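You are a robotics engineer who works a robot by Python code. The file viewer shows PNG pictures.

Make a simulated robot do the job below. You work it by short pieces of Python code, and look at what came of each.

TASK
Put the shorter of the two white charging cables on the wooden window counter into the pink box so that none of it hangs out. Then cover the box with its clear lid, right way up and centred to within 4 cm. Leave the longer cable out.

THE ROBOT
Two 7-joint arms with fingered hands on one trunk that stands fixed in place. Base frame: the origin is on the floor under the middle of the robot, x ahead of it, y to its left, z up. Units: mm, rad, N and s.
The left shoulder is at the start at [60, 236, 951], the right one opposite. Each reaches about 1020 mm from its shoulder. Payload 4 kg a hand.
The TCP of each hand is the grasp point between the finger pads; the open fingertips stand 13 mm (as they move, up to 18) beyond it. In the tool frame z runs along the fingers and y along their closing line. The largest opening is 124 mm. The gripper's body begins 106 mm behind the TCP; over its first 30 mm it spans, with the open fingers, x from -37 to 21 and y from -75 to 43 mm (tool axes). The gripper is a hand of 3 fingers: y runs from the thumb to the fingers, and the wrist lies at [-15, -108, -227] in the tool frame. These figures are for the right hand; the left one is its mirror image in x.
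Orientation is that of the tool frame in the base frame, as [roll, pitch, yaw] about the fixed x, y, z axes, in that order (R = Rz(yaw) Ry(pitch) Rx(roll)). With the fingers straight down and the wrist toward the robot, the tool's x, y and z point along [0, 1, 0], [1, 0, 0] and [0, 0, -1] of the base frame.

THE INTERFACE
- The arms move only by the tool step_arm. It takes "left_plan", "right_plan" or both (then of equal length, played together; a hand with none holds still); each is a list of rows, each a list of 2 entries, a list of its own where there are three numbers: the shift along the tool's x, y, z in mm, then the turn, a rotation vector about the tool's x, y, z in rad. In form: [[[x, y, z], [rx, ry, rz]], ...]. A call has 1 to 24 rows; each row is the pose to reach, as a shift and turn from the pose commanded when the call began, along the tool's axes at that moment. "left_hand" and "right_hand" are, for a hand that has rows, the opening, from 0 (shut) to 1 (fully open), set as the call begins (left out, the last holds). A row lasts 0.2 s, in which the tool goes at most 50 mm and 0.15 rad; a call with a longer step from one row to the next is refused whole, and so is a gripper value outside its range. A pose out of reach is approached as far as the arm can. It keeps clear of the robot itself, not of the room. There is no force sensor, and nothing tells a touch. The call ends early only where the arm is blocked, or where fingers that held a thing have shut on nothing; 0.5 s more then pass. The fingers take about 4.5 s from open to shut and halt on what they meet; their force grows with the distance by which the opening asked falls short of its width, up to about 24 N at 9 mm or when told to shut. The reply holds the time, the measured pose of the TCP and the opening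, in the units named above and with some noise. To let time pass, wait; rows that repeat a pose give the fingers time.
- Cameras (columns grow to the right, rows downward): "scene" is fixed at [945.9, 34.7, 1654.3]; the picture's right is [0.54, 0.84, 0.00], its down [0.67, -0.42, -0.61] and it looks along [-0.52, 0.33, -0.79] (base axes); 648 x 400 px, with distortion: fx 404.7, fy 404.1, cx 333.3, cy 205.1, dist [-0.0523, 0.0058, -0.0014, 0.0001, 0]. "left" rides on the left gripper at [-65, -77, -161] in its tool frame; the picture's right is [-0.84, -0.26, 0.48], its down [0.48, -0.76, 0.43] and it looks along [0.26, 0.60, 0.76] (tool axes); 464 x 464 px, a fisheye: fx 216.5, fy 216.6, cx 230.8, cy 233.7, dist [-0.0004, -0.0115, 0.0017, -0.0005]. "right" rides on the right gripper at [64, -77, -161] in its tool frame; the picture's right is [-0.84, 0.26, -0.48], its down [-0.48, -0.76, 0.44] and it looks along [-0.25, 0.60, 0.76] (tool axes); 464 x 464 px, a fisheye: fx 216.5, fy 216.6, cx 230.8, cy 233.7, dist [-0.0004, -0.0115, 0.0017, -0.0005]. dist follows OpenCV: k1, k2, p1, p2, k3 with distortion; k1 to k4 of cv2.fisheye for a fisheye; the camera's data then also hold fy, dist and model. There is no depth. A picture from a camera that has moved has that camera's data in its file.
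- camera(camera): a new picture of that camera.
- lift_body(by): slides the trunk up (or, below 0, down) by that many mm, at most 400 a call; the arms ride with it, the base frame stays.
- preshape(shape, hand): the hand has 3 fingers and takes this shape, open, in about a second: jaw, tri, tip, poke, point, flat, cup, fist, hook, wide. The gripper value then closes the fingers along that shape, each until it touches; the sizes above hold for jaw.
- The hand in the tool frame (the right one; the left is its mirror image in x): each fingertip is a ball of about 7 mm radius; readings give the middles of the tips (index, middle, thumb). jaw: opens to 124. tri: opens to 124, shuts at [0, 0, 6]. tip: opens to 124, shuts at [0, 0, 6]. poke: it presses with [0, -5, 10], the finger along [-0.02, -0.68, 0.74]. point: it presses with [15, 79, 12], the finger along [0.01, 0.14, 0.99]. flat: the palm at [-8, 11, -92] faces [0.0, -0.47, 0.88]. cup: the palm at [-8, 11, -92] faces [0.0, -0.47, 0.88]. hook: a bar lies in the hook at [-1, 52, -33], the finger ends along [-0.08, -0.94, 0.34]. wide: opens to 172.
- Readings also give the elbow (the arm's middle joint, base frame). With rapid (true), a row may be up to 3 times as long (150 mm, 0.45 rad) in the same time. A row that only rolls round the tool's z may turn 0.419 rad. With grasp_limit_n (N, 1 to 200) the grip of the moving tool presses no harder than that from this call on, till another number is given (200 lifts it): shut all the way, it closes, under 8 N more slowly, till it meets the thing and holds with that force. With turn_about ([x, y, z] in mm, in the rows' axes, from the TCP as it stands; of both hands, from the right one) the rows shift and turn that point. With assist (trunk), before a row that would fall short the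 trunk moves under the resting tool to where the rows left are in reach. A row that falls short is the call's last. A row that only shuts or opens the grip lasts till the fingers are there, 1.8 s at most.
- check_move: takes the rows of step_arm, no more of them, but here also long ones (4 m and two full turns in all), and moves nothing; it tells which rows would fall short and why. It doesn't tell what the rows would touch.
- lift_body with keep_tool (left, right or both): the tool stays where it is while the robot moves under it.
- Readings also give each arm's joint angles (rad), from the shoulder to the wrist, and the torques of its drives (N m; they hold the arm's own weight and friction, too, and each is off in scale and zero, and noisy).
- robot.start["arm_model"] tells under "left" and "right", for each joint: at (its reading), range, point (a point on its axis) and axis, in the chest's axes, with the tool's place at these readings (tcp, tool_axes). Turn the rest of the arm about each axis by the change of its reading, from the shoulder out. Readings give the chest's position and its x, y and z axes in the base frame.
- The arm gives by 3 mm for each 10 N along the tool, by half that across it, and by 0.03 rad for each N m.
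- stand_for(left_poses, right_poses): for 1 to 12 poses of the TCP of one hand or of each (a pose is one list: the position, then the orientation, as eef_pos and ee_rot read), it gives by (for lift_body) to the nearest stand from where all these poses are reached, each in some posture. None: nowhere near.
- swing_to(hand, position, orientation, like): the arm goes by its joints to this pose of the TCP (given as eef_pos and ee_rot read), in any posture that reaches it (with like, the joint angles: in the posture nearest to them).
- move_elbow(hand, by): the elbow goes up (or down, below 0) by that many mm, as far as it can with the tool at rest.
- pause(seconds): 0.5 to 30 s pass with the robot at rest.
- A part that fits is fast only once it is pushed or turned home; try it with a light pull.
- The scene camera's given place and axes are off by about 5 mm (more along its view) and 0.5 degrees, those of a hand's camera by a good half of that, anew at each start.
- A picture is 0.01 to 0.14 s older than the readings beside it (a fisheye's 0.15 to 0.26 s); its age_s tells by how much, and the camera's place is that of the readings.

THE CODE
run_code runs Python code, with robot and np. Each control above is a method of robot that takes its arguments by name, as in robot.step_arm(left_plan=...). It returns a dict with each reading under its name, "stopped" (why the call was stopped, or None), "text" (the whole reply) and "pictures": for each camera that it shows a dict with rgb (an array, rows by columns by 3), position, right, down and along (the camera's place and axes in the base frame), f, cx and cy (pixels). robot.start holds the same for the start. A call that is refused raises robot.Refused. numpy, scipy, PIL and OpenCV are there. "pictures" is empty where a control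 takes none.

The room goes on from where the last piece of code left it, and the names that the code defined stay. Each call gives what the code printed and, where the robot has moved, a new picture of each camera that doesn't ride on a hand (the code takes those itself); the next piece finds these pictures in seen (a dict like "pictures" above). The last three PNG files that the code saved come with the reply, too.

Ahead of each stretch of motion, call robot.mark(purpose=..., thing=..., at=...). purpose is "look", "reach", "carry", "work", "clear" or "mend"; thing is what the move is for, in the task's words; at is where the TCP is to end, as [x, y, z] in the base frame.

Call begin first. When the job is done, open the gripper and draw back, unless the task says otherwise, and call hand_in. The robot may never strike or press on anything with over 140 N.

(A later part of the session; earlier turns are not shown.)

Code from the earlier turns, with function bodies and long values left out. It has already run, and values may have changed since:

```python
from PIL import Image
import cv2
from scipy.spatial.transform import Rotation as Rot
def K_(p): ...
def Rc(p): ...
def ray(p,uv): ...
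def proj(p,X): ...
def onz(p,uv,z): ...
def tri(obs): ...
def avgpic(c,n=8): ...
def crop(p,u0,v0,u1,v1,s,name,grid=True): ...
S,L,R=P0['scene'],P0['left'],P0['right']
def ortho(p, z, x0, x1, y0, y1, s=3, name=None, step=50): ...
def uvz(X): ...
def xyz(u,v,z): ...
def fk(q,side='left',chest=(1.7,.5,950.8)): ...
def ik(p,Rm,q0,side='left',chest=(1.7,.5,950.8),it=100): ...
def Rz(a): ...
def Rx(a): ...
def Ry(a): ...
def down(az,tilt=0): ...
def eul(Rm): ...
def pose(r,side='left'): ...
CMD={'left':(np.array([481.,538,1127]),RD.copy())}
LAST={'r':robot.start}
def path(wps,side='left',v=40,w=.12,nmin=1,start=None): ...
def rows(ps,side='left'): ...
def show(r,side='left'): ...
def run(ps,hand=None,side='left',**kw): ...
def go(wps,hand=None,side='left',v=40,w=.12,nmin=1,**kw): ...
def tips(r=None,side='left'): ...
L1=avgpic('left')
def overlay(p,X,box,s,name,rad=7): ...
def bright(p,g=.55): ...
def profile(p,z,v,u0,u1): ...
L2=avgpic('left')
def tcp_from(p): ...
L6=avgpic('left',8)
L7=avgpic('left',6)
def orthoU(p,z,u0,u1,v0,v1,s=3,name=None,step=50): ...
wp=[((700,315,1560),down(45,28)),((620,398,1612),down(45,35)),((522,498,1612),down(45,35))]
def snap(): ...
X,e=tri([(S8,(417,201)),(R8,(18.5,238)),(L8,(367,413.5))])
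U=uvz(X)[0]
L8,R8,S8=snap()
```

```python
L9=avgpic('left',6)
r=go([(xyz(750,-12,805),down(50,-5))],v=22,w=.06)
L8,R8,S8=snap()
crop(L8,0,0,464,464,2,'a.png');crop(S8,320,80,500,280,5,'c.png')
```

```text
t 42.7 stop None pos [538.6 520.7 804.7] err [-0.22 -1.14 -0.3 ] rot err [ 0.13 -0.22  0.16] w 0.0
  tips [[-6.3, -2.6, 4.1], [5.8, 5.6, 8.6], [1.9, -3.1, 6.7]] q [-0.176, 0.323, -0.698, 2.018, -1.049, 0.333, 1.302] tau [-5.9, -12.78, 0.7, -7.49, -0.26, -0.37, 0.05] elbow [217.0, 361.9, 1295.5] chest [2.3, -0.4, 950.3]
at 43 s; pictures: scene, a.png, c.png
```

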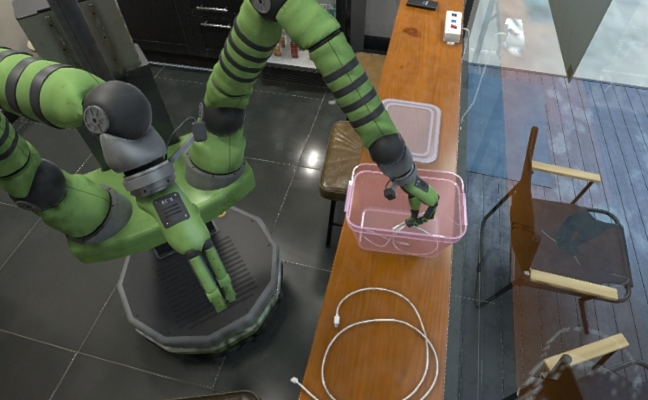

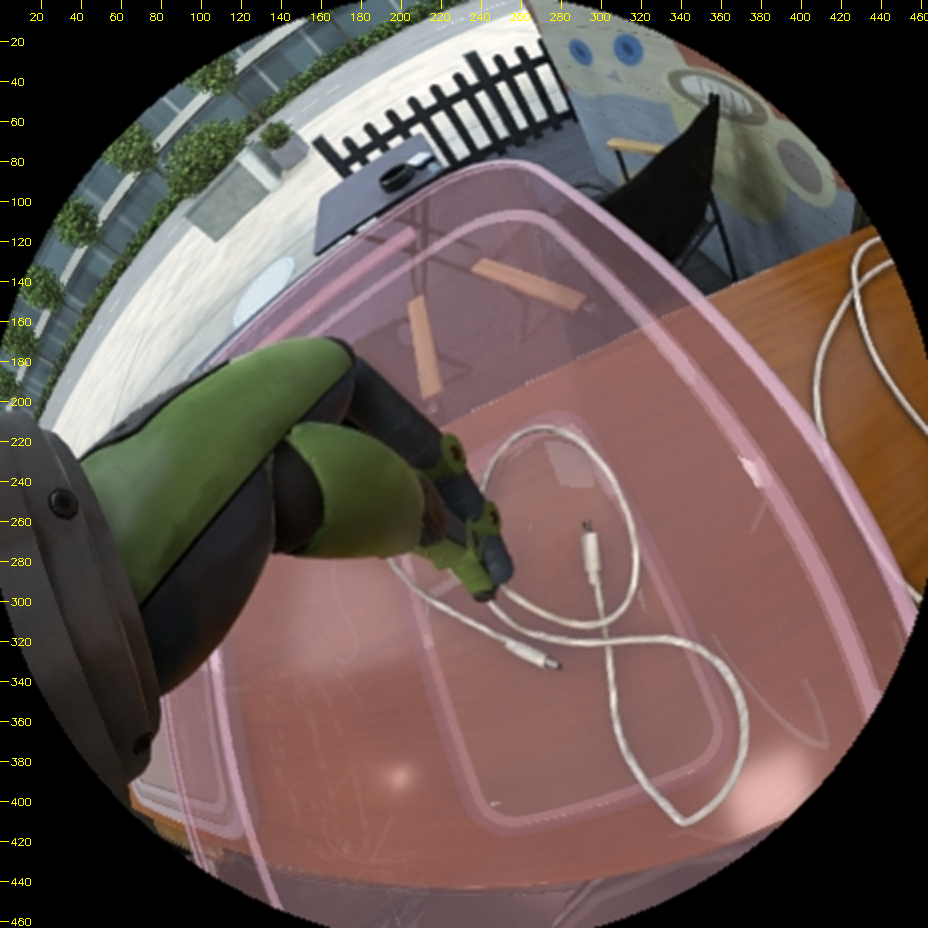

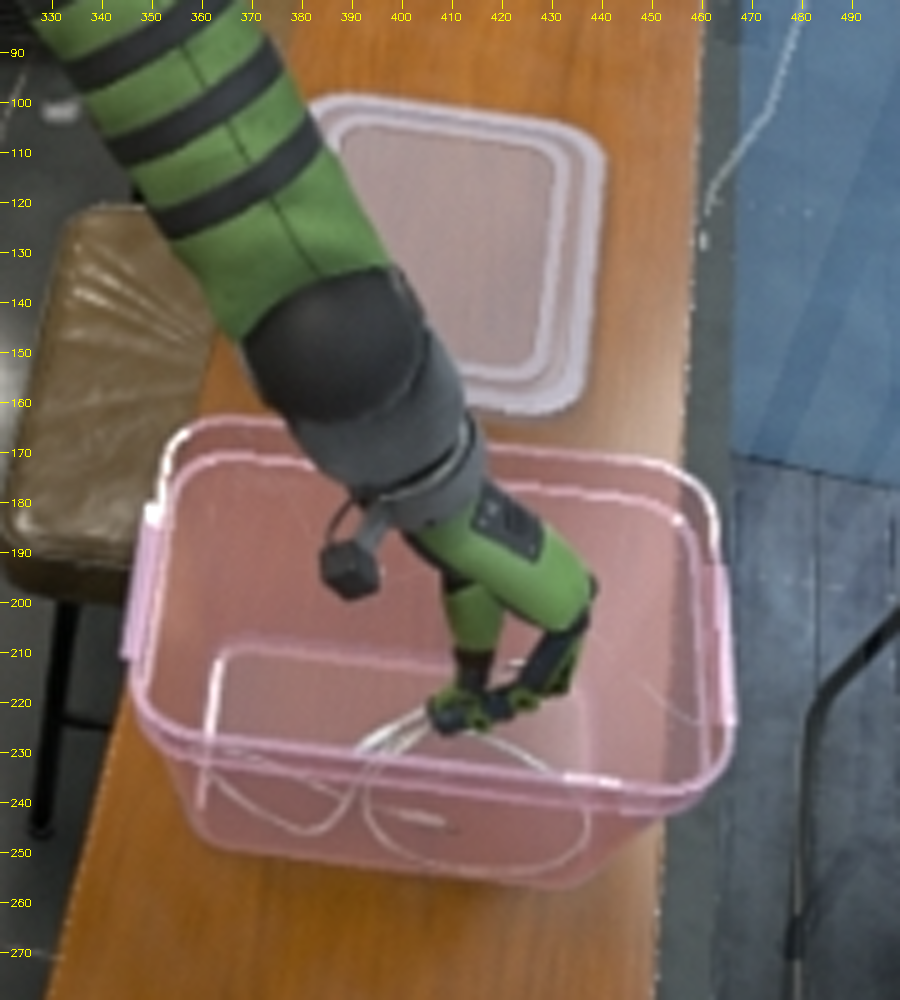

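```python
L10=avgpic('left',6)
def thumbtop(h,pitch=0,roll=0):
    # fingers heading h (base deg), pitched down by pitch, thumb on top
    B=np.array([[0,-1,0],[0,0,-1],[1,0,0.]]).T
    return Rz(h)@Ry(pitch)@Rx(roll)@B
def follow(wps,chest=(1.7,.5,950.8),q=None,start=None,verbose=True):
    q=np.array(LAST['r']['left_joint angles'] if q is None else q);prev=start or CMD['left'];out=[]
    for p,Rm in wps:
        em=0
        for pp,RR in path([(p,Rm)],start=prev,v=30,w=.1):
            q,e=ik(pp,RR,q,chest=chest,it=30);em=max(em,e)
        prev=(np.array(p,float),Rm);P_=fk(q,chest=chest)[2]
        if verbose:print(uvz(p)[0],'q',q,'e',round(em,3),'elb',uvz(P_[3])[0],'wr',uvz(P_[5])[0])
    return q
for dz in (0,200):
  ch=(1.7,.5,950.8+dz)
  for sgn in (1,-1):
    print('thumb top',dz,sgn)
    seq=[(xyz(740,-10,960),down(50,0)),(xyz(700,200,940),thumbtop(45,60,90*sgn)),(xyz(650,390,775),thumbtop(45,45)),(xyz(580,390,775),thumbtop(45,45)),(xyz(490,390,765),thumbtop(45,0)),(xyz(535,390,760),thumbtop(45,0)),(xyz(580,380,950),thumbtop(45,0)),(xyz(725,70,950),thumbtop(-40,0))]
    follow(seq,ch)
    if dz==0:print(robot.check_move(left_plan=rows(seq))['text'])
  print('thumb under',dz)
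  seq=[(xyz(740,-10,960),down(50,0)),(xyz(780,390,765),down(45,-15)),(xyz(700,390,765),down(45,-15)),(xyz(490,390,765),down(75,90)),(xyz(535,390,760),down(75,90)),(xyz(580,380,950),down(75,95)),(xyz(725,70,950),down(-10,95))]
  follow(seq,ch)
  if dz==0:print(robot.check_move(left_plan=rows(seq))['text'])
crop(L9,125,315,225,410,10,'a.png');crop(avgpic('scene'),360,90,450,170,11,'b.png')
```

```text
thumb top 0 1
[740. -10. 960.] q [-0.32  0.03 -0.62  1.94 -1.02  0.7   1.15] e 0.0 elb [ 343.57  191.79 1321.33] wr [ 631.55   -4.33 1186.69]
[700. 200. 940.] q [-0.18 -0.18 -0.63  2.24 -1.41  1.19  2.82] e 0.0 elb [ 299.06  265.44 1313.82] wr [ 573.53   92.45 1128.74]
[650. 390. 775.] q [ 0.91  0.09 -0.5   2.13  0.13  0.48  2.42] e 0.083 elb [ 366.72  242.83 1298.52] wr [ 565.77  374.86 1011.34]
[580. 390. 775.] q [ 0.95 -0.03 -0.54  2.3   0.13  0.41  2.31] e 0.0 elb [ 323.5   242.48 1315.19] wr [ 495.77  374.86 1011.34]
[490. 390. 765.] q [ 1.29  0.52 -0.9   2.54  1.91  1.51  0.03] e 0.182 elb [ 456.26  326.3  1190.84] wr [278.79 410.37 873.09]
[535. 390. 760.] q [ 1.18  0.49 -0.85  2.54  2.03  1.41  0.1 ] e 0.154 elb [ 463.45  304.29 1200.73] wr [320.54 395.29 867.83]
[580. 380. 950.] q [ 0.96 -0.46 -0.71  2.54  1.53  0.48  0.75] e 0.172 elb [ 151.44  217.8  1335.34] wr [ 354.94  368.56 1060.77]
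[725.  70. 950.] q [ 0.62  0.18 -0.5   1.87  0.88  1.25  0.85] e 0.017 elb [ 406.17  214.8  1286.66] wr [ 690.21  294.52 1057.54]
left hand would fall short: row 5, 6, 7 (row 5: joint 4 at its end (1 is at the shoulder); short by 45.0 mm and 0.541 rad; another posture of the arm reaches the last pose; with assist the robot looks for a place from which the rows are in reach)
left fingertips at the last pose, as now bent (base frame): [[470.0, 564.0, 954.0], [465.0, 551.0, 946.0], [467.0, 555.0, 954.0]]
thumb top 0 -1
[740. -10. 960.] q [-0.32  0.03 -0.62  1.94 -1.02  0.7   1.15] e 0.0 elb [ 343.57  191.79 1321.33] wr [ 631.55   -4.33 1186.69]
[700. 200. 940.] q [-0.79 -1.04 -0.99  2.03 -0.88  0.98 -1.17] e 0.0 elb [ 286.82  497.21 1069.02] wr [ 599.75  307.5  1143.92]
[650. 390. 775.] q [-0.65 -1.21 -1.22  2.13 -1.48  1.44 -2.64] e 0.0 elb [ 220.94  518.47 1009.69] wr [ 565.73  374.83 1011.34]
[580. 390. 775.] q [-0.46 -1.26 -1.15  2.3  -1.46  1.43 -2.65] e 0.0 elb [ 149.16  514.12 1009.54] wr [ 495.73  374.83 1011.34]
[490. 390. 765.] q [ 0.21 -1.44 -1.62  2.54 -2.2   0.31 -2.7 ] e 0.247 elb [ -85.85  385.59 1014.25] wr [256.31 413.1  866.96]
[535. 390. 760.] q [ 0.03 -1.44 -1.6   2.54 -2.4   0.41 -2.45] e 0.224 elb [-40.7  432.73 991.31] wr [308.49 398.39 863.21]
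[580. 380. 950.] q [ 0.59 -0.67 -0.91  2.54 -1.78 -0.19 -2.28] e 0.208 elb [  75.46  281.77 1293.05] wr [ 354.56  368.76 1060.54]
[725.  70. 950.] q [ 0.28  0.24 -0.91  1.87 -2.17 -1.33 -2.36] e 0.017 elb [ 417.52  182.6  1287.03] wr [ 690.13  294.52 1057.52]
left hand would fall short: row 5, 6, 7 (row 5: joint 4 at its end (1 is at the shoulder); short by 45.0 mm and 0.541 rad; another posture of the arm reaches the last pose; with assist the robot looks for a place from which the rows are in reach)
left fingertips at the last pose, as now bent (base frame): [[470.0, 564.0, 954.0], [465.0, 551.0, 946.0], [467.0, 555.0, 954.0]]
thumb under 0
[740. -10. 960.] q [-0.32  0.03 -0.62  1.94 -1.02  0.7   1.15] e 0.0 elb [ 343.57  191.79 1321.33] wr [ 631.55   -4.33 1186.69]
[780. 390. 765.] q [ 0.9   0.41 -0.46  1.57  0.51  0.57 -0.88] e 0.0 elb [ 475.25  241.56 1224.86] wr [ 734.85  405.13 1011.82]
[700. 390. 765.] q [ 0.96  0.26 -0.43  1.83  0.55  0.46 -1.03] e 0.0 elb [ 425.96  249.16 1262.44] wr [ 654.85  405.13 1011.82]
[490. 390. 765.] q [ 2.22  1.14  0.37  2.54  1.78  1.98 -2.97] e 1.323 elb [292.26 513.75 969.41] wr [282.78 264.95 690.96]
[535. 390. 760.] q [ 2.17  1.15  0.43  2.54  2.    1.98 -2.97] e 1.304 elb [311.77 509.25 965.17] wr [308.37 253.1  693.32]
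[580. 380. 950.] q [ 1.44  0.51 -0.07  2.54  2.83  1.98 -2.97] e 1.338 elb [ 458.38  335.43 1180.49] wr [413.28 302.05 811.2 ]
[725.  70. 950.] q [ 1.35  0.56  0.27  2.12  1.81  1.98 -2.97] e 0.85 elb [ 485.81  311.04 1170.02] wr [613.15 256.03 823.19]
left hand would fall short: row 4, 5, 6, 7 (row 4: joint 4, 7 at its end (1 is at the shoulder); short by 120.0 mm and 1.082 rad; another posture of the arm reaches the last pose; with assist the robot looks for a place from which the rows are in reach)
left fingertips at the last pose, as now bent (base frame): [[466.0, 553.0, 948.0], [471.0, 565.0, 956.0], [470.0, 562.0, 948.0]]
thumb top 200 1
[740. -10. 960.] q [-0.56  0.76 -1.32  2.13 -1.17 -0.17  1.7 ] e 0.0 elb [ 380.95  -70.08 1455.75] wr [ 631.53   -4.31 1186.67]
[700. 200. 940.] q [-0.45  1.03 -1.49  2.36 -0.25 -0.08  2.28] e 0.0 elb [ 413.26 -133.19 1379.58] wr [ 573.55   92.44 1128.74]
[650. 390. 775.] q [ 1.46  0.55  0.06  2.08 -0.05  0.06  2.55] e 0.0 elb [ 465.31  338.92 1369.31] wr [ 565.77  374.85 1011.34]
[580. 390. 775.] q [ 1.64  0.52  0.15  2.24 -0.1  -0.06  2.49] e 0.0 elb [ 433.93  362.17 1379.5 ] wr [ 495.77  374.85 1011.34]
[490. 390. 765.] q [ 2.22  1.01  0.21  2.32 -1.07 -1.11  2.62] e 0.0 elb [ 295.74  507.28 1220.31] wr [263.33 374.85 872.55]
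[535. 390. 760.] q [ 2.15  1.    0.26  2.28 -0.97 -1.06  2.63] e 0.0 elb [ 322.71  500.4  1219.06] wr [308.32 374.85 867.55]
[580. 380. 950.] q [ 2.2   0.39  0.43  2.54 -0.95 -0.93  2.97] e 0.05 elb [ 331.91  381.82 1430.23] wr [ 357.92  373.02 1057.71]
[725.  70. 950.] q [ 0.29  1.02 -1.26  1.87 -1.57 -1.72  2.97] e 0.458 elb [ 572.51   35.52 1291.97] wr [ 689.77  297.74 1053.21]
thumb top 200 -1
[740. -10. 960.] q [-0.56  0.76 -1.32  2.13 -1.17 -0.17  1.7 ] e 0.0 elb [ 380.95  -70.08 1455.75] wr [ 631.53   -4.31 1186.67]
[700. 200. 940.] q [ 0.09  1.   -1.61  2.16 -1.38 -1.69 -0.22] e 0.0 elb [ 539.84   -9.98 1331.34] wr [ 599.72  307.51 1143.89]
[650. 390. 775.] q [ 0.42  1.51 -1.57  2.08 -1.2  -1.36 -1.78] e 0.0 elb [ 590.85   14.63 1106.93] wr [ 565.7   374.84 1011.33]
[580. 390. 775.] q [ 0.45  1.52 -1.54  2.24 -1.14 -1.42 -1.97] e 0.0 elb [ 592.25   24.39 1097.28] wr [ 495.71  374.84 1011.33]
[490. 390. 765.] q [ 1.15  1.37 -0.83  2.32 -0.64 -1.98 -2.96] e 0.007 elb [ 564.7   288.86 1075.76] wr [263.31 374.83 872.54]
[535. 390. 760.] q [ 1.08  1.3  -0.81  2.28 -0.6  -1.86 -2.91] e 0.0 elb [ 578.19  268.15 1102.71] wr [308.31 374.83 867.54]
[580. 380. 950.] q [ 0.73  0.85 -1.24  2.54 -0.9  -1.69 -2.75] e 0.04 elb [ 568.26  194.35 1311.16] wr [ 360.01  371.43 1056.61]
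[725.  70. 950.] q [ 0.28  1.02 -1.27  1.87 -1.57 -1.73 -2.85] e 0.03 elb [ 570.51   32.1  1294.93] wr [ 690.13  294.51 1057.54]
thumb under 200
[740. -10. 960.] q [-0.56  0.76 -1.32  2.13 -1.17 -0.17  1.7 ] e 0.0 elb [ 380.95  -70.08 1455.75] wr [ 631.53   -4.31 1186.67]
[780. 390. 765.] q [ 0.62  1.1  -1.16  1.52 -1.45 -0.85  1.59] e 0.0 elb [ 601.2   130.74 1227.2 ] wr [ 734.78  405.11 1011.79]
[700. 390. 765.] q [ 0.59  1.03 -1.16  1.78 -1.32 -0.86  1.31] e 0.0 elb [ 594.64  128.65 1255.68] wr [ 654.79  405.1  1011.8 ]
[490. 390. 765.] q [ 0.67  2.03 -0.82  1.85  1.69 -1.98  1.26] e 0.17 elb [496.51  52.59 883.21] wr [310.22 288.76 661.74]
[535. 390. 760.] q [ 0.64  2.03 -0.86  1.8   1.62 -1.98  1.15] e 0.086 elb [497.03  44.42 886.06] wr [337.09 289.44 653.88]
[580. 380. 950.] q [ 0.46  1.76 -0.99  2.24  1.56 -1.9   1.32] e 0.002 elb [555.02  -0.17 994.52] wr [385.   284.85 823.1 ]
[725.  70. 950.] q [ 0.25  2.03 -1.61  1.82  1.51 -1.98  1.9 ] e 0.376 elb [489.04 -72.47 944.46] wr [636.88 260.23 860.93]
at 45 s; pictures: scene, a.png, b.png
```

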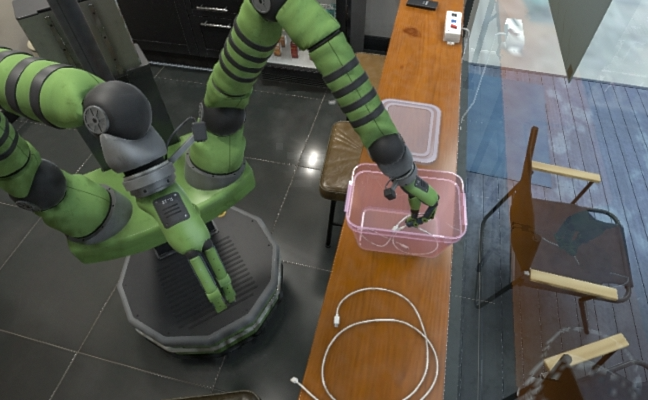

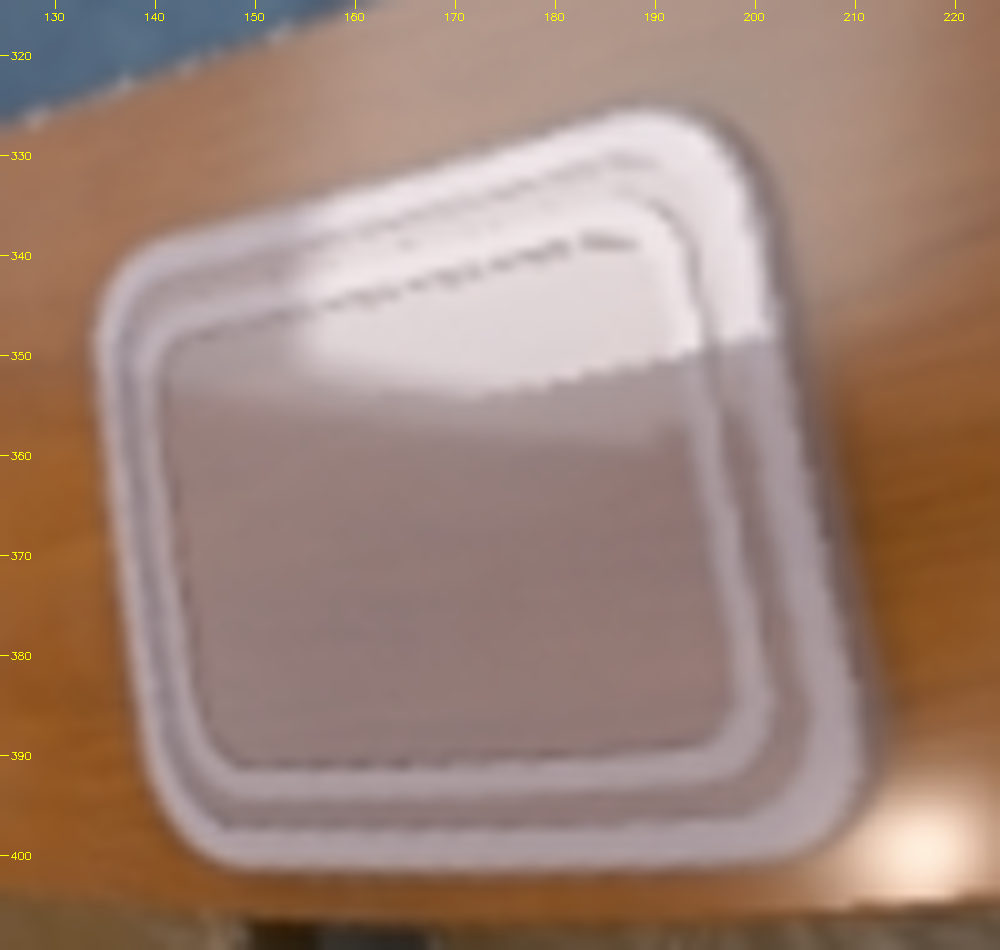

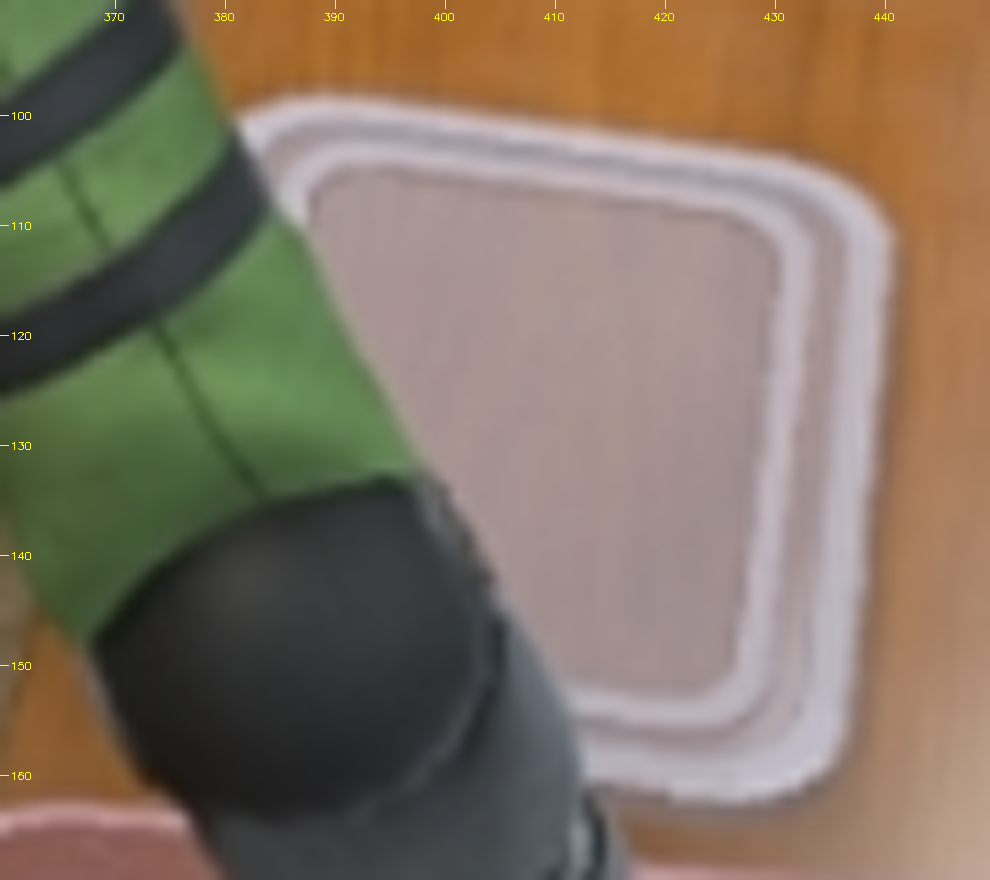

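```python
Uh=xyz(1,0,0);Vh=xyz(0,1,0)
def rot(ax,deg): return Rot.from_rotvec(np.array(ax)*np.radians(deg)).as_matrix()
Rdrag=rot(Vh,-10)@down(130,-2)
print(uvz(Rdrag@[15,-108,-227]),uvz(Rdrag@[-65,-77,-161]),uvz(np.array([[-8,44,5],[9,44,5],[0,-45,8]])@Rdrag.T))
for h in (25,15):
    seq=[(xyz(745,-10,950),down(58,0)),(xyz(810,390,860),Rdrag),(xyz(815,390,766),Rdrag),(xyz(730,390,766),Rdrag),(xyz(700,390,830),Rdrag),(xyz(560,400,850),thumbtop(h-15,50)),(xyz(470,400,765),thumbtop(h,0)),(xyz(530,390,760),thumbtop(h,0)),(xyz(560,390,860),thumbtop(h,-10)),(xyz(650,350,960),thumbtop(h-45,-10)),(xyz(728,105,950),thumbtop(h-85,-10)),(xyz(728,105,895),thumbtop(h-85,-15)),(xyz(728,160,895),thumbtop(h-85,0))]
    follow(seq)
    print(robot.check_move(left_plan=rows(seq))['text'])
```

```text
[[-63.35 -98.32 223.02]] [[ 29.24 -76.73 171.27]] [[ 12.74  42.93  -4.39]
 [ -3.94  44.42  -7.33]
 [ -2.77 -45.08  -7.01]]
[745. -10. 950.] q [-0.36  0.08 -0.67  1.93 -1.05  0.76  1.32] e 0.0 elb [ 351.32  173.06 1321.42] wr [ 636.81  -19.48 1176.69]
[810. 390. 860.] q [ 0.3   0.36 -0.93  1.66 -0.65  0.64  1.7 ] e 0.0 elb [ 449.95  160.98 1267.89] wr [ 746.63  292.12 1082.67]
[815. 390. 766.] q [ 0.39  0.54 -0.9   1.69 -0.61  0.45  1.79] e 0.0 elb [ 502.16  141.38 1222.26] wr [751.63 292.12 988.67]
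[730. 390. 766.] q [ 0.17  0.47 -1.16  1.98 -0.78  0.29  1.94] e 0.0 elb [ 467.72  123.1  1255.86] wr [666.63 292.12 988.67]
[700. 390. 830.] q [-0.14  0.27 -1.4   2.04 -0.9   0.44  1.93] e 0.0 elb [ 398.04  149.88 1302.39] wr [ 636.64  292.13 1052.67]
[560. 400. 850.] q [ 0.06 -0.52 -1.17  2.13 -0.68  0.95  2.38] e 0.0 elb [ 179.73  357.24 1274.04] wr [ 499.45  423.91 1092.78]
[470. 400. 765.] q [ 0.21 -1.43 -1.58  2.4  -0.8   0.47  2.01] e 0.0 elb [ -83.34  387.25 1018.85] wr [251.82 463.31 872.56]
[530. 390. 760.] q [ 0.03 -1.3  -1.62  2.39 -0.83  0.29  2.14] e 0.0 elb [ -19.08  439.17 1040.27] wr [311.82 453.31 867.56]
[560. 390. 860.] q [ 0.04 -1.39 -1.38  2.39 -0.7   0.36  2.17] e 0.0 elb [ -33.94  433.63 1017.48] wr [327.5  458.52 926.56]
[650. 350. 960.] q [-0.53 -1.32 -1.14  1.76 -0.46  1.25  1.88] e 0.0 elb [165.85 519.48 981.1 ] wr [ 534.06  562.86 1026.56]
[728. 105. 950.] q [-1.24 -1.21 -1.33  1.52 -0.47  1.48  1.76] e 0.0 elb [424.66 459.35 967.16] wr [ 776.01  342.58 1016.56]
[728. 105. 895.] q [-1.24 -1.33 -1.39  1.52 -0.49  1.46  1.69] e 0.0 elb [421.8  459.88 918.15] wr [777.28 347.3  940.22]
[728. 160. 895.] q [-1.18 -1.19 -1.38  1.48 -0.6   1.55  1.67] e 0.0 elb [409.33 468.14 976.62] wr [ 772.07  382.87 1002.55]
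every row is in reach
left fingertips at the last pose, as now bent (base frame): [[409.0, 627.0, 899.0], [400.0, 617.0, 891.0], [403.0, 620.0, 899.0]]
[745. -10. 950.] q [-0.36  0.08 -0.67  1.93 -1.05  0.76  1.32] e 0.0 elb [ 351.32  173.06 1321.42] wr [ 636.81  -19.48 1176.69]
[810. 390. 860.] q [ 0.3   0.36 -0.93  1.66 -0.65  0.64  1.7 ] e 0.0 elb [ 449.95  160.98 1267.89] wr [ 746.63  292.12 1082.67]
[815. 390. 766.] q [ 0.39  0.54 -0.9   1.69 -0.61  0.45  1.79] e 0.0 elb [ 502.16  141.38 1222.26] wr [751.63 292.12 988.67]
[730. 390. 766.] q [ 0.17  0.47 -1.16  1.98 -0.78  0.29  1.94] e 0.0 elb [ 467.72  123.1  1255.86] wr [666.63 292.12 988.67]
[700. 390. 830.] q [-0.14  0.27 -1.4   2.04 -0.9   0.44  1.93] e 0.0 elb [ 398.04  149.88 1302.39] wr [ 636.64  292.13 1052.67]
[560. 400. 850.] q [ 0.   -0.54 -1.2   2.1  -0.7   0.98  2.21] e 0.0 elb [ 179.84  368.65 1265.47] wr [ 504.53  434.07 1092.78]
[470. 400. 765.] q [ 0.14 -1.44 -1.55  2.29 -0.68  0.66  1.82] e 0.0 elb [ -68.83  404.96 1007.62] wr [266.14 500.25 872.57]
[530. 390. 760.] q [-0.02 -1.36 -1.57  2.28 -0.71  0.52  1.92] e 0.0 elb [ -15.01  448.29 1013.79] wr [326.13 490.24 867.56]
[560. 390. 860.] q [-0.02 -1.42 -1.36  2.26 -0.56  0.59  1.95] e 0.0 elb [-20.18 447.32 998.09] wr [342.94 497.86 926.56]
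[650. 350. 960.] q [-0.62 -1.25 -1.21  1.62 -0.38  1.42  1.73] e 0.0 elb [205.25 520.38 996.33] wr [ 572.79  579.76 1026.56]
[728. 105. 950.] q [-1.35 -1.17 -1.41  1.37 -0.43  1.66  1.64] e 0.0 elb [459.51 433.47 978.12] wr [ 816.54  330.63 1016.56]
[728. 105. 895.] q [-1.35 -1.28 -1.46  1.37 -0.44  1.64  1.57] e 0.0 elb [458.7  434.65 931.69] wr [818.6  335.06 940.22]
[728. 160. 895.] q [-1.3  -1.15 -1.46  1.34 -0.57  1.7   1.52] e 0.0 elb [444.2  444.66 984.34] wr [ 810.11  371.83 1002.55]
every row is in reach
left fingertips at the last pose, as now bent (base frame): [[409.0, 625.0, 899.0], [398.0, 617.0, 891.0], [402.0, 619.0, 899.0]]
at 45 s; pictures: scene
```

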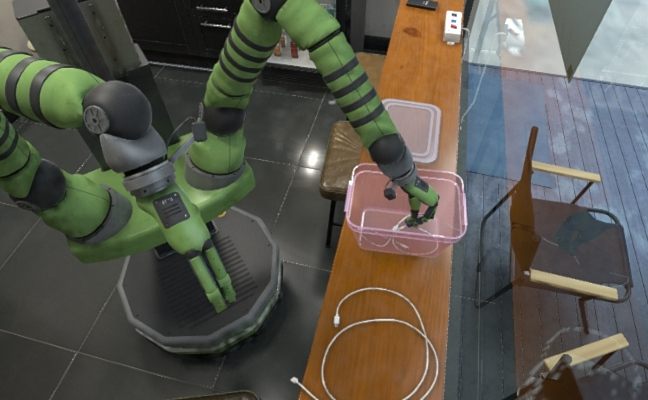

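```python
robot.mark(purpose='clear',thing='shorter white charging cable',at=xyz(750,-5,950).tolist())
ps=[CMD['left']]*3+path([(xyz(750,-5,950),down(58,-2))],v=32)
r=run(ps,hand=.3)
L8,R8,S8=snap()
crop(L8,0,0,464,464,2,'a.png');crop(S8,320,80,500,280,5,'c.png')
```

```text
t 47.8 stop None pos [532.2 525.1 950.7] err [-1.67 -1.69  0.7 ] rot err [0.15 0.12 0.06] w 37.6
  tips [[-8.6, 25.3, 5.2], [8.7, 25.6, 4.4], [0.1, -26.3, 7.4]] q [-0.314, 0.08, -0.635, 1.892, -0.977, 0.77, 1.234] tau [-4.43, -8.1, 3.05, -9.41, -0.36, -0.26, -0.02] elbow [127.6, 374.9, 1317.4] chest [2.1, -0.4, 950.3]
at 48 s; pictures: scene, a.png, c.png
```

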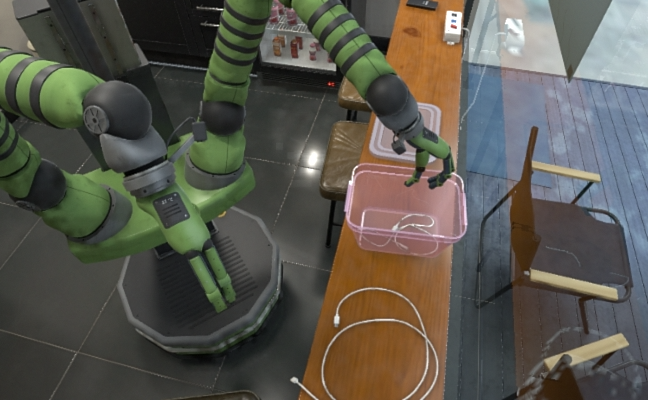

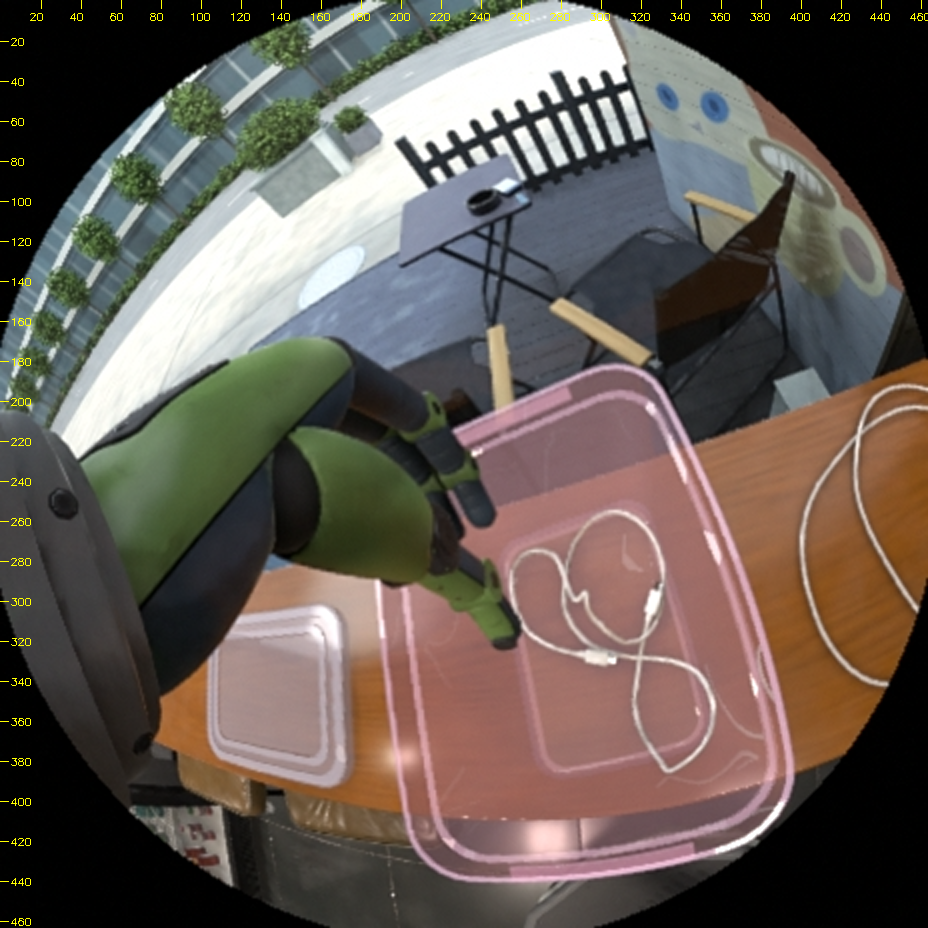

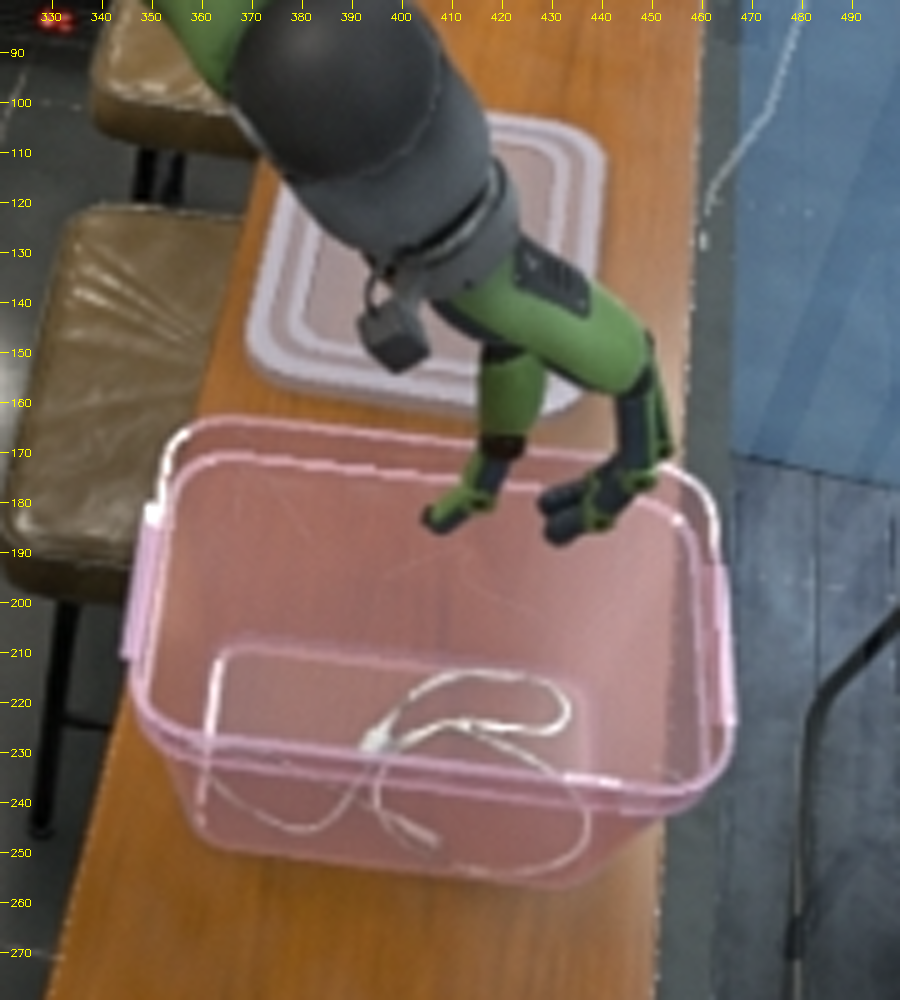

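```python
L11=avgpic('left',8);S11=avgpic('scene',8)
robot.mark(purpose='reach',thing='clear lid',at=xyz(818,390,766).tolist())
r=go([(xyz(780,190,935),rot(Vh,-6)@down(98,-2)),(xyz(820,390,805),Rdrag)],hand=.62)
L12=avgpic('left',8);S12=avgpic('scene',4)
crop(L12,0,0,464,464,2,'a.png');orthoU(L12,762,540,900,220,560,2.6,'b.png')
print(uvz(tips()))
```

```text
t 51.1 stop None pos [302.6 854.2 804.3] err [-1.46 -1.4  -0.7 ] rot err [ 0.06 -0.12  0.01] w 75.1
  tips [[-8.0, 45.1, 5.0], [8.4, 44.9, 4.8], [-0.1, -44.4, 5.6]] q [0.384, 0.44, -0.862, 1.674, -0.672, 0.545, 1.782] tau [-4.58, -18.5, -2.97, -8.33, -0.48, -0.15, 0.02] elbow [224.4, 447.5, 1247.6] chest [2.1, 0.1, 950.3]
[[830.85 434.06 799.86]
 [814.71 435.3  797.19]
 [814.95 345.63 799.71]]
at 51 s; pictures: scene, a.png, b.png
```

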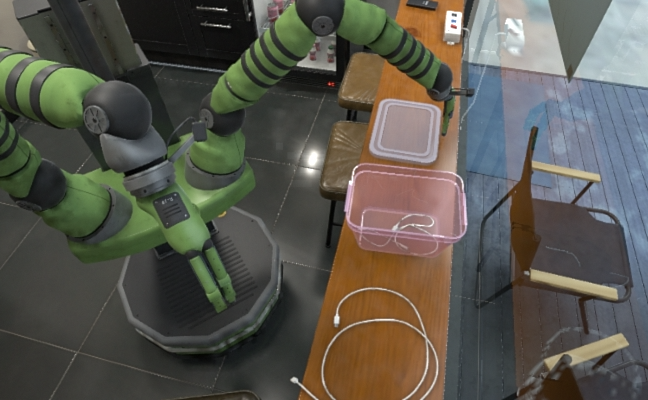

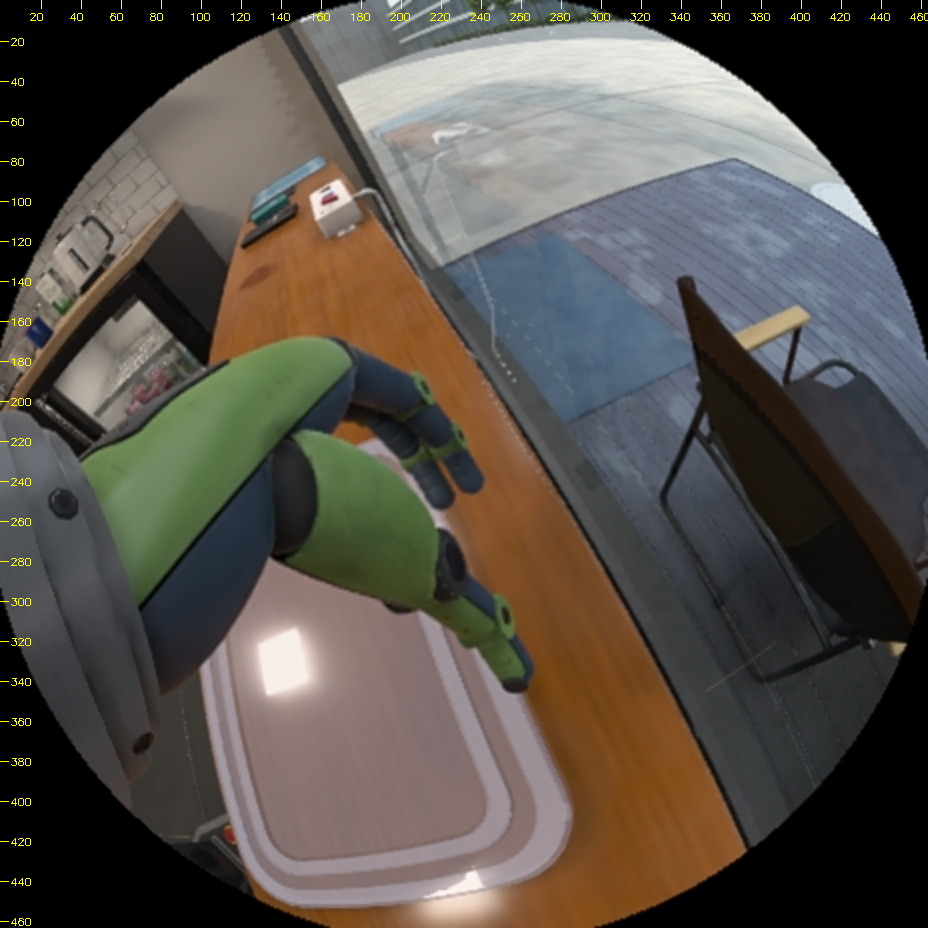

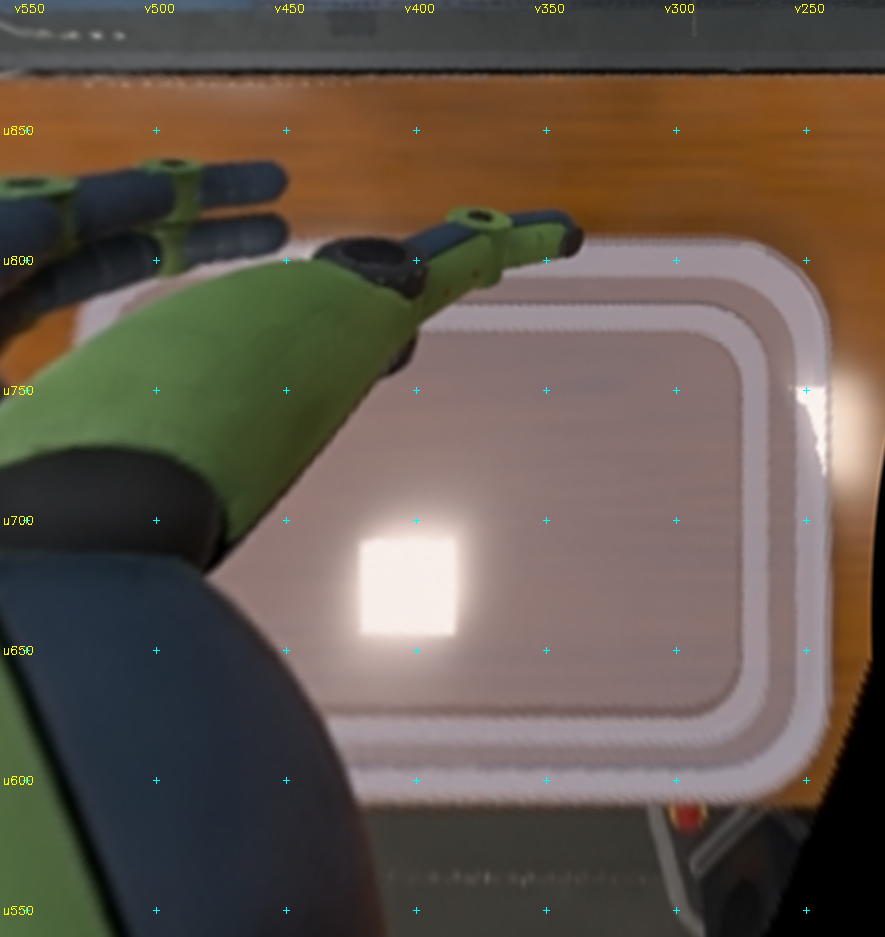

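```python
from scipy.ndimage import gaussian_filter1d, map_coordinates
from scipy.optimize import least_squares
def samp(p,X):
    uv=proj(p,X);ok=(uv[:,0]>1)&(uv[:,1]>1)&(uv[:,0]<p['rgb'].shape[1]-2)&(uv[:,1]<p['rgb'].shape[0]-2)
    if p['model']=='fisheye': ok&=np.hypot(uv[:,0]-231,uv[:,1]-234)<232
    return np.stack([map_coordinates(p['rgb'][:,:,c].astype(float),[uv[:,1],uv[:,0]],order=1) for c in range(3)],1),ok.all(),uv
handpoly=np.array([(0,200),(40,220),(110,172),(175,160),(222,185),(262,280),(285,375),(255,378),(190,335),(135,295),(85,350),(70,420),(0,420)],np.int32)
def inhand(uv): return any(cv2.pointPolygonTest(handpoly,(float(a),float(b)),False)>=0 for a,b in uv[::8])
def findridge(p,c,n,t,hw,sig,cam):
    s=np.arange(-hw-8,hw+8.01,.25);acc=0
    for dt in (-6,-3,0,3,6):
        col,ok,uv=samp(p,c+dt*t+s[:,None]*n)
        if not ok or (cam=='left' and inhand(uv)):return None
        acc=acc+col[:,2]/5
    d2=-gaussian_filter1d(acc,sig*4,order=2,truncate=6)*(sig*4)**2;m=np.abs(s)<=hw;k=np.argmax(np.where(m,d2,-1e9))
    if d2[k]<3 or abs(s[k])>hw-.3:return None
    return proj(p,c+s[k]*n)[0]
def findedge(p,c,n,t,hw,cam):
    s=np.arange(-hw,hw+.01,.25);acc=0
    for dt in (-10,-5,0,5,10):
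        col,ok,uv=samp(p,c+dt*t+s[:,None]*n)
        if not ok or (cam=='left' and inhand(uv)):return None
        acc=acc+col/5
    o=acc[:,0]-acc[:,2]
    if o[:12].mean()<35 or o[-12:].mean()>8 or (acc[:12,1]-acc[:12,2]).mean()<12:return None
    k=np.argmin(gaussian_filter1d(o,6,order=1));return proj(p,c+s[k]*n)[0]
views={'L':(L,'left'),'L1':(L1,'left'),'L2':(L2,'left'),'L6':(L6,'left'),'L7':(L7,'left'),'L9':(L9,'left'),'L10':(L10,'left'),'L11':(L11,'left'),'L12':(L12,'left'),'S':(S,'scene'),'R':(R,'right')}
def rectside(cu,cv_,ang,a,b,z,k):
    e1=xyz(np.cos(ang),np.sin(ang),0);e2=xyz(-np.sin(ang),np.cos(ang),0);c=xyz(cu,cv_,z)
    n,t,h,l=[(e1,e2,a,b),(-e1,e2,a,b),(e2,e1,b,a),(-e2,e1,b,a)][k]
    return c+n*h,n,t,l
OBS=[]
offs={'L12':(8,-3),'S':(13,3),'R':(6,6)}
for nm,(p,cam) in views.items():
    du,dv=offs.get(nm,(0,0))
    for v in range(-480,800,40):
        uv=findedge(p,xyz(868,v,750),Uh,Vh,25,cam)
        if uv is not None:OBS.append((nm,'far',0,uv))
    if nm in('L','L6','L7','L9','L11','L12','S'):
      for k in range(4):
        c,n,t,l=rectside(692+du,390+dv,0,79,114,763,k)
        for a in np.linspace(-l+28,l-28,5):
            uv=findridge(p,c+a*t,n,t,8,3.5,cam)
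            if uv is not None:OBS.append((nm,'lid',k,uv))
    if nm in('L','L6','L7','L9','L10','L11','S'):
      for k in range(4):
        c,n,t,l=rectside(721+du*.8,-17+dv*0,np.radians(4.3),141,101,892,k)
        for a in (np.linspace(-l+45,l-45,6) if k>1 else [-60,60]):
            uv=findridge(p,c+a*t,n,t,6,1.8,cam)
            if uv is not None:OBS.append((nm,'box',k,uv))
ims=[]
for nm in ['L','L9','L10','L11','L12','L7']:
    im=cv2.resize(views[nm][0]['rgb'],None,fx=1.5,fy=1.5)
    for o in OBS:
        if o[0]==nm:cv2.circle(im,tuple(int(round((x+.5)*1.5-.5)) for x in o[3]),1,(0,255,0),-1)
    ims.append(im)
for i,n in enumerate('abc'):Image.fromarray(np.hstack(ims[2*i:2*i+2])).save(n+'.png')
PTS=[{'L':(364.6,194.3),'L1':(295.5,404),'L2':(278,412),'S':(357,339),'R':(103,232.5)},{'L':(330.3,173.5),'L1':(308,290),'L2':(292.5,269.8),'S':(405.3,380.3)},{'L':(381.5,208.5),'L1':(282.5,447.5),'S':(336.3,319.5),'R':(94,255.7)},{'L':(312.7,197),'S':(426,337.5),'R':(81.5,187.7)}]
def corr(p,m):
    q=dict(p);Rm=Rot.from_rotvec(m[:3]).as_matrix()@Rc(p);q['right'],q['down'],q['along']=Rm;q['position']=p['position']+Rc(p).T@m[3:6];return q
def resid(x,det=False):
    M={'left':x[0:6],'scene':x[6:12],'right':x[12:18]};V={n:corr(p,M[c]) for n,(p,c) in views.items()}
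    r=[];lab=[]
    for nm,kind,k,uv in OBS:
        if kind=='far':c=xyz(x[18],0,750.3);t=xyz(np.sin(x[19]),np.cos(x[19]),0)
        elif kind=='lid':c,n,t,l=rectside(*x[20:26],k)
        else:c,n,t,l=rectside(*x[26:32],k)
        p=V[nm];N=np.cross(c-p['position'],t);N/=np.linalg.norm(N);r.append(ray(p,uv)[0]@N*p['f']/.5);lab.append((nm,kind,k))
    if det:return r,lab
    for i,d in enumerate(PTS):
        for nm,uv in d.items():r+=list((proj(V[nm],x[32+3*i:35+3*i])[0]-uv)/.6)
    r+=list(x[0:3]/.005)+list(x[3:6]/3)+list(x[6:9]/.009)+list(x[9:12]/6)+list(x[12:15]/.005)+list(x[15:18]/3)
    return np.array(r)
x0=np.r_[np.zeros(18),868,0,695,390,0,79,114,763,722,-17,.075,141,101,892,705,235,755,835,277,755,640,222,753,783,371,756]
sol=least_squares(resid,x0,loss='soft_l1',x_scale='jac');X_=sol.x
print('left',X_[:3]*57.3,X_[3:6],'scene',X_[6:9]*57.3,X_[9:12],'right',X_[12:15]*57.3,X_[15:18])
print('far',X_[18],X_[19]*57.3,'lid',X_[20:26],X_[22]*57.3,'box',X_[26:32],X_[28]*57.3,X_[32:])
r_,lab=resid(X_,True);import collections;D=collections.defaultdict(list)
for a,b in zip(r_,lab):D[b].append(a*.5)
print({k:round(float(np.median(v)),1) for k,v in D.items()})
```

```text
left [-0.26 -0.1  -0.21] [-3.85  2.46  3.88] scene [ 1.51  0.37 -0.53] [ -1.25 -32.61  -1.1 ] right [ 0.15 -0.04 -0.  ] [ 1.92  2.72 -0.7 ]
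far 867.2898961347933 0.07601005455665735 lid [699.61 387.79  -0.    77.59 113.   766.86] -0.1879034908396414 box [725.13 -14.47   0.08 137.49 100.71 895.92] 4.316026023549767 [704.32 241.26 754.98 831.72 280.56 758.13 639.96 227.76 754.98 782.33 375.6  760.86]
{('L', 'far', 0): -0.1, ('L', 'lid', 0): -0.4, ('L', 'lid', 1): -0.4, ('L', 'lid', 2): -0.8, ('L', 'lid', 3): -0.3, ('L', 'box', 1): 0.0, ('L', 'box', 2): 0.2, ('L', 'box', 3): -0.3, ('L1', 'far', 0): 0.2, ('L2', 'far', 0): -1.4, ('L6', 'far', 0): -0.0, ('L6', 'lid', 0): 0.0, ('L6', 'lid', 1): -0.1, ('L6', 'lid', 2): 0.1, ('L6', 'lid', 3): 0.2, ('L6', 'box', 0): 0.0, ('L6', 'box', 1): 0.2, ('L6', 'box', 2): 0.2, ('L6', 'box', 3): -0.8, ('L7', 'far', 0): 0.0, ('L7', 'lid', 0): -0.2, ('L7', 'lid', 1): -0.3, ('L7', 'lid', 2): -0.4, ('L7', 'lid', 3): -0.2, ('L7', 'box', 1): -0.1, ('L7', 'box', 2): -0.1, ('L7', 'box', 3): -0.7, ('L9', 'far', 0): 0.4, ('L9', 'lid', 0): 0.5, ('L9', 'lid', 1): 0.4, ('L9', 'lid', 2): 0.2, ('L9', 'lid', 3): 0.8, ('L9', 'box', 0): 0.1, ('L9', 'box', 1): 0.4, ('L9', 'box', 2): 1.2, ('L9', 'box', 3): 1.2, ('L10', 'far', 0): -0.4, ('L11', 'far', 0): 0.5, ('L11', 'lid', 0): 0.6, ('L11', 'lid', 1): -0.2, ('L11', 'lid', 3): -1.6, ('L11', 'box', 1): -1.7, ('L11', 'box', 2): -2.3, ('L11', 'box', 3): -0.1, ('L12', 'far', 0): -0.1, ('L12', 'lid', 1): 0.6, ('L12', 'lid', 3): 0.2, ('S', 'far', 0): 0.2, ('S', 'lid', 0): -0.1, ('S', 'lid', 1): 0.0, ('S', 'lid', 3): -0.1, ('S', 'box', 0): -0.0, ('S', 'box', 1): -0.1, ('S', 'box', 3): 0.4, ('R', 'far', 0): -0.0}
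at 51 s; pictures: a.png, b.png, c.png
```

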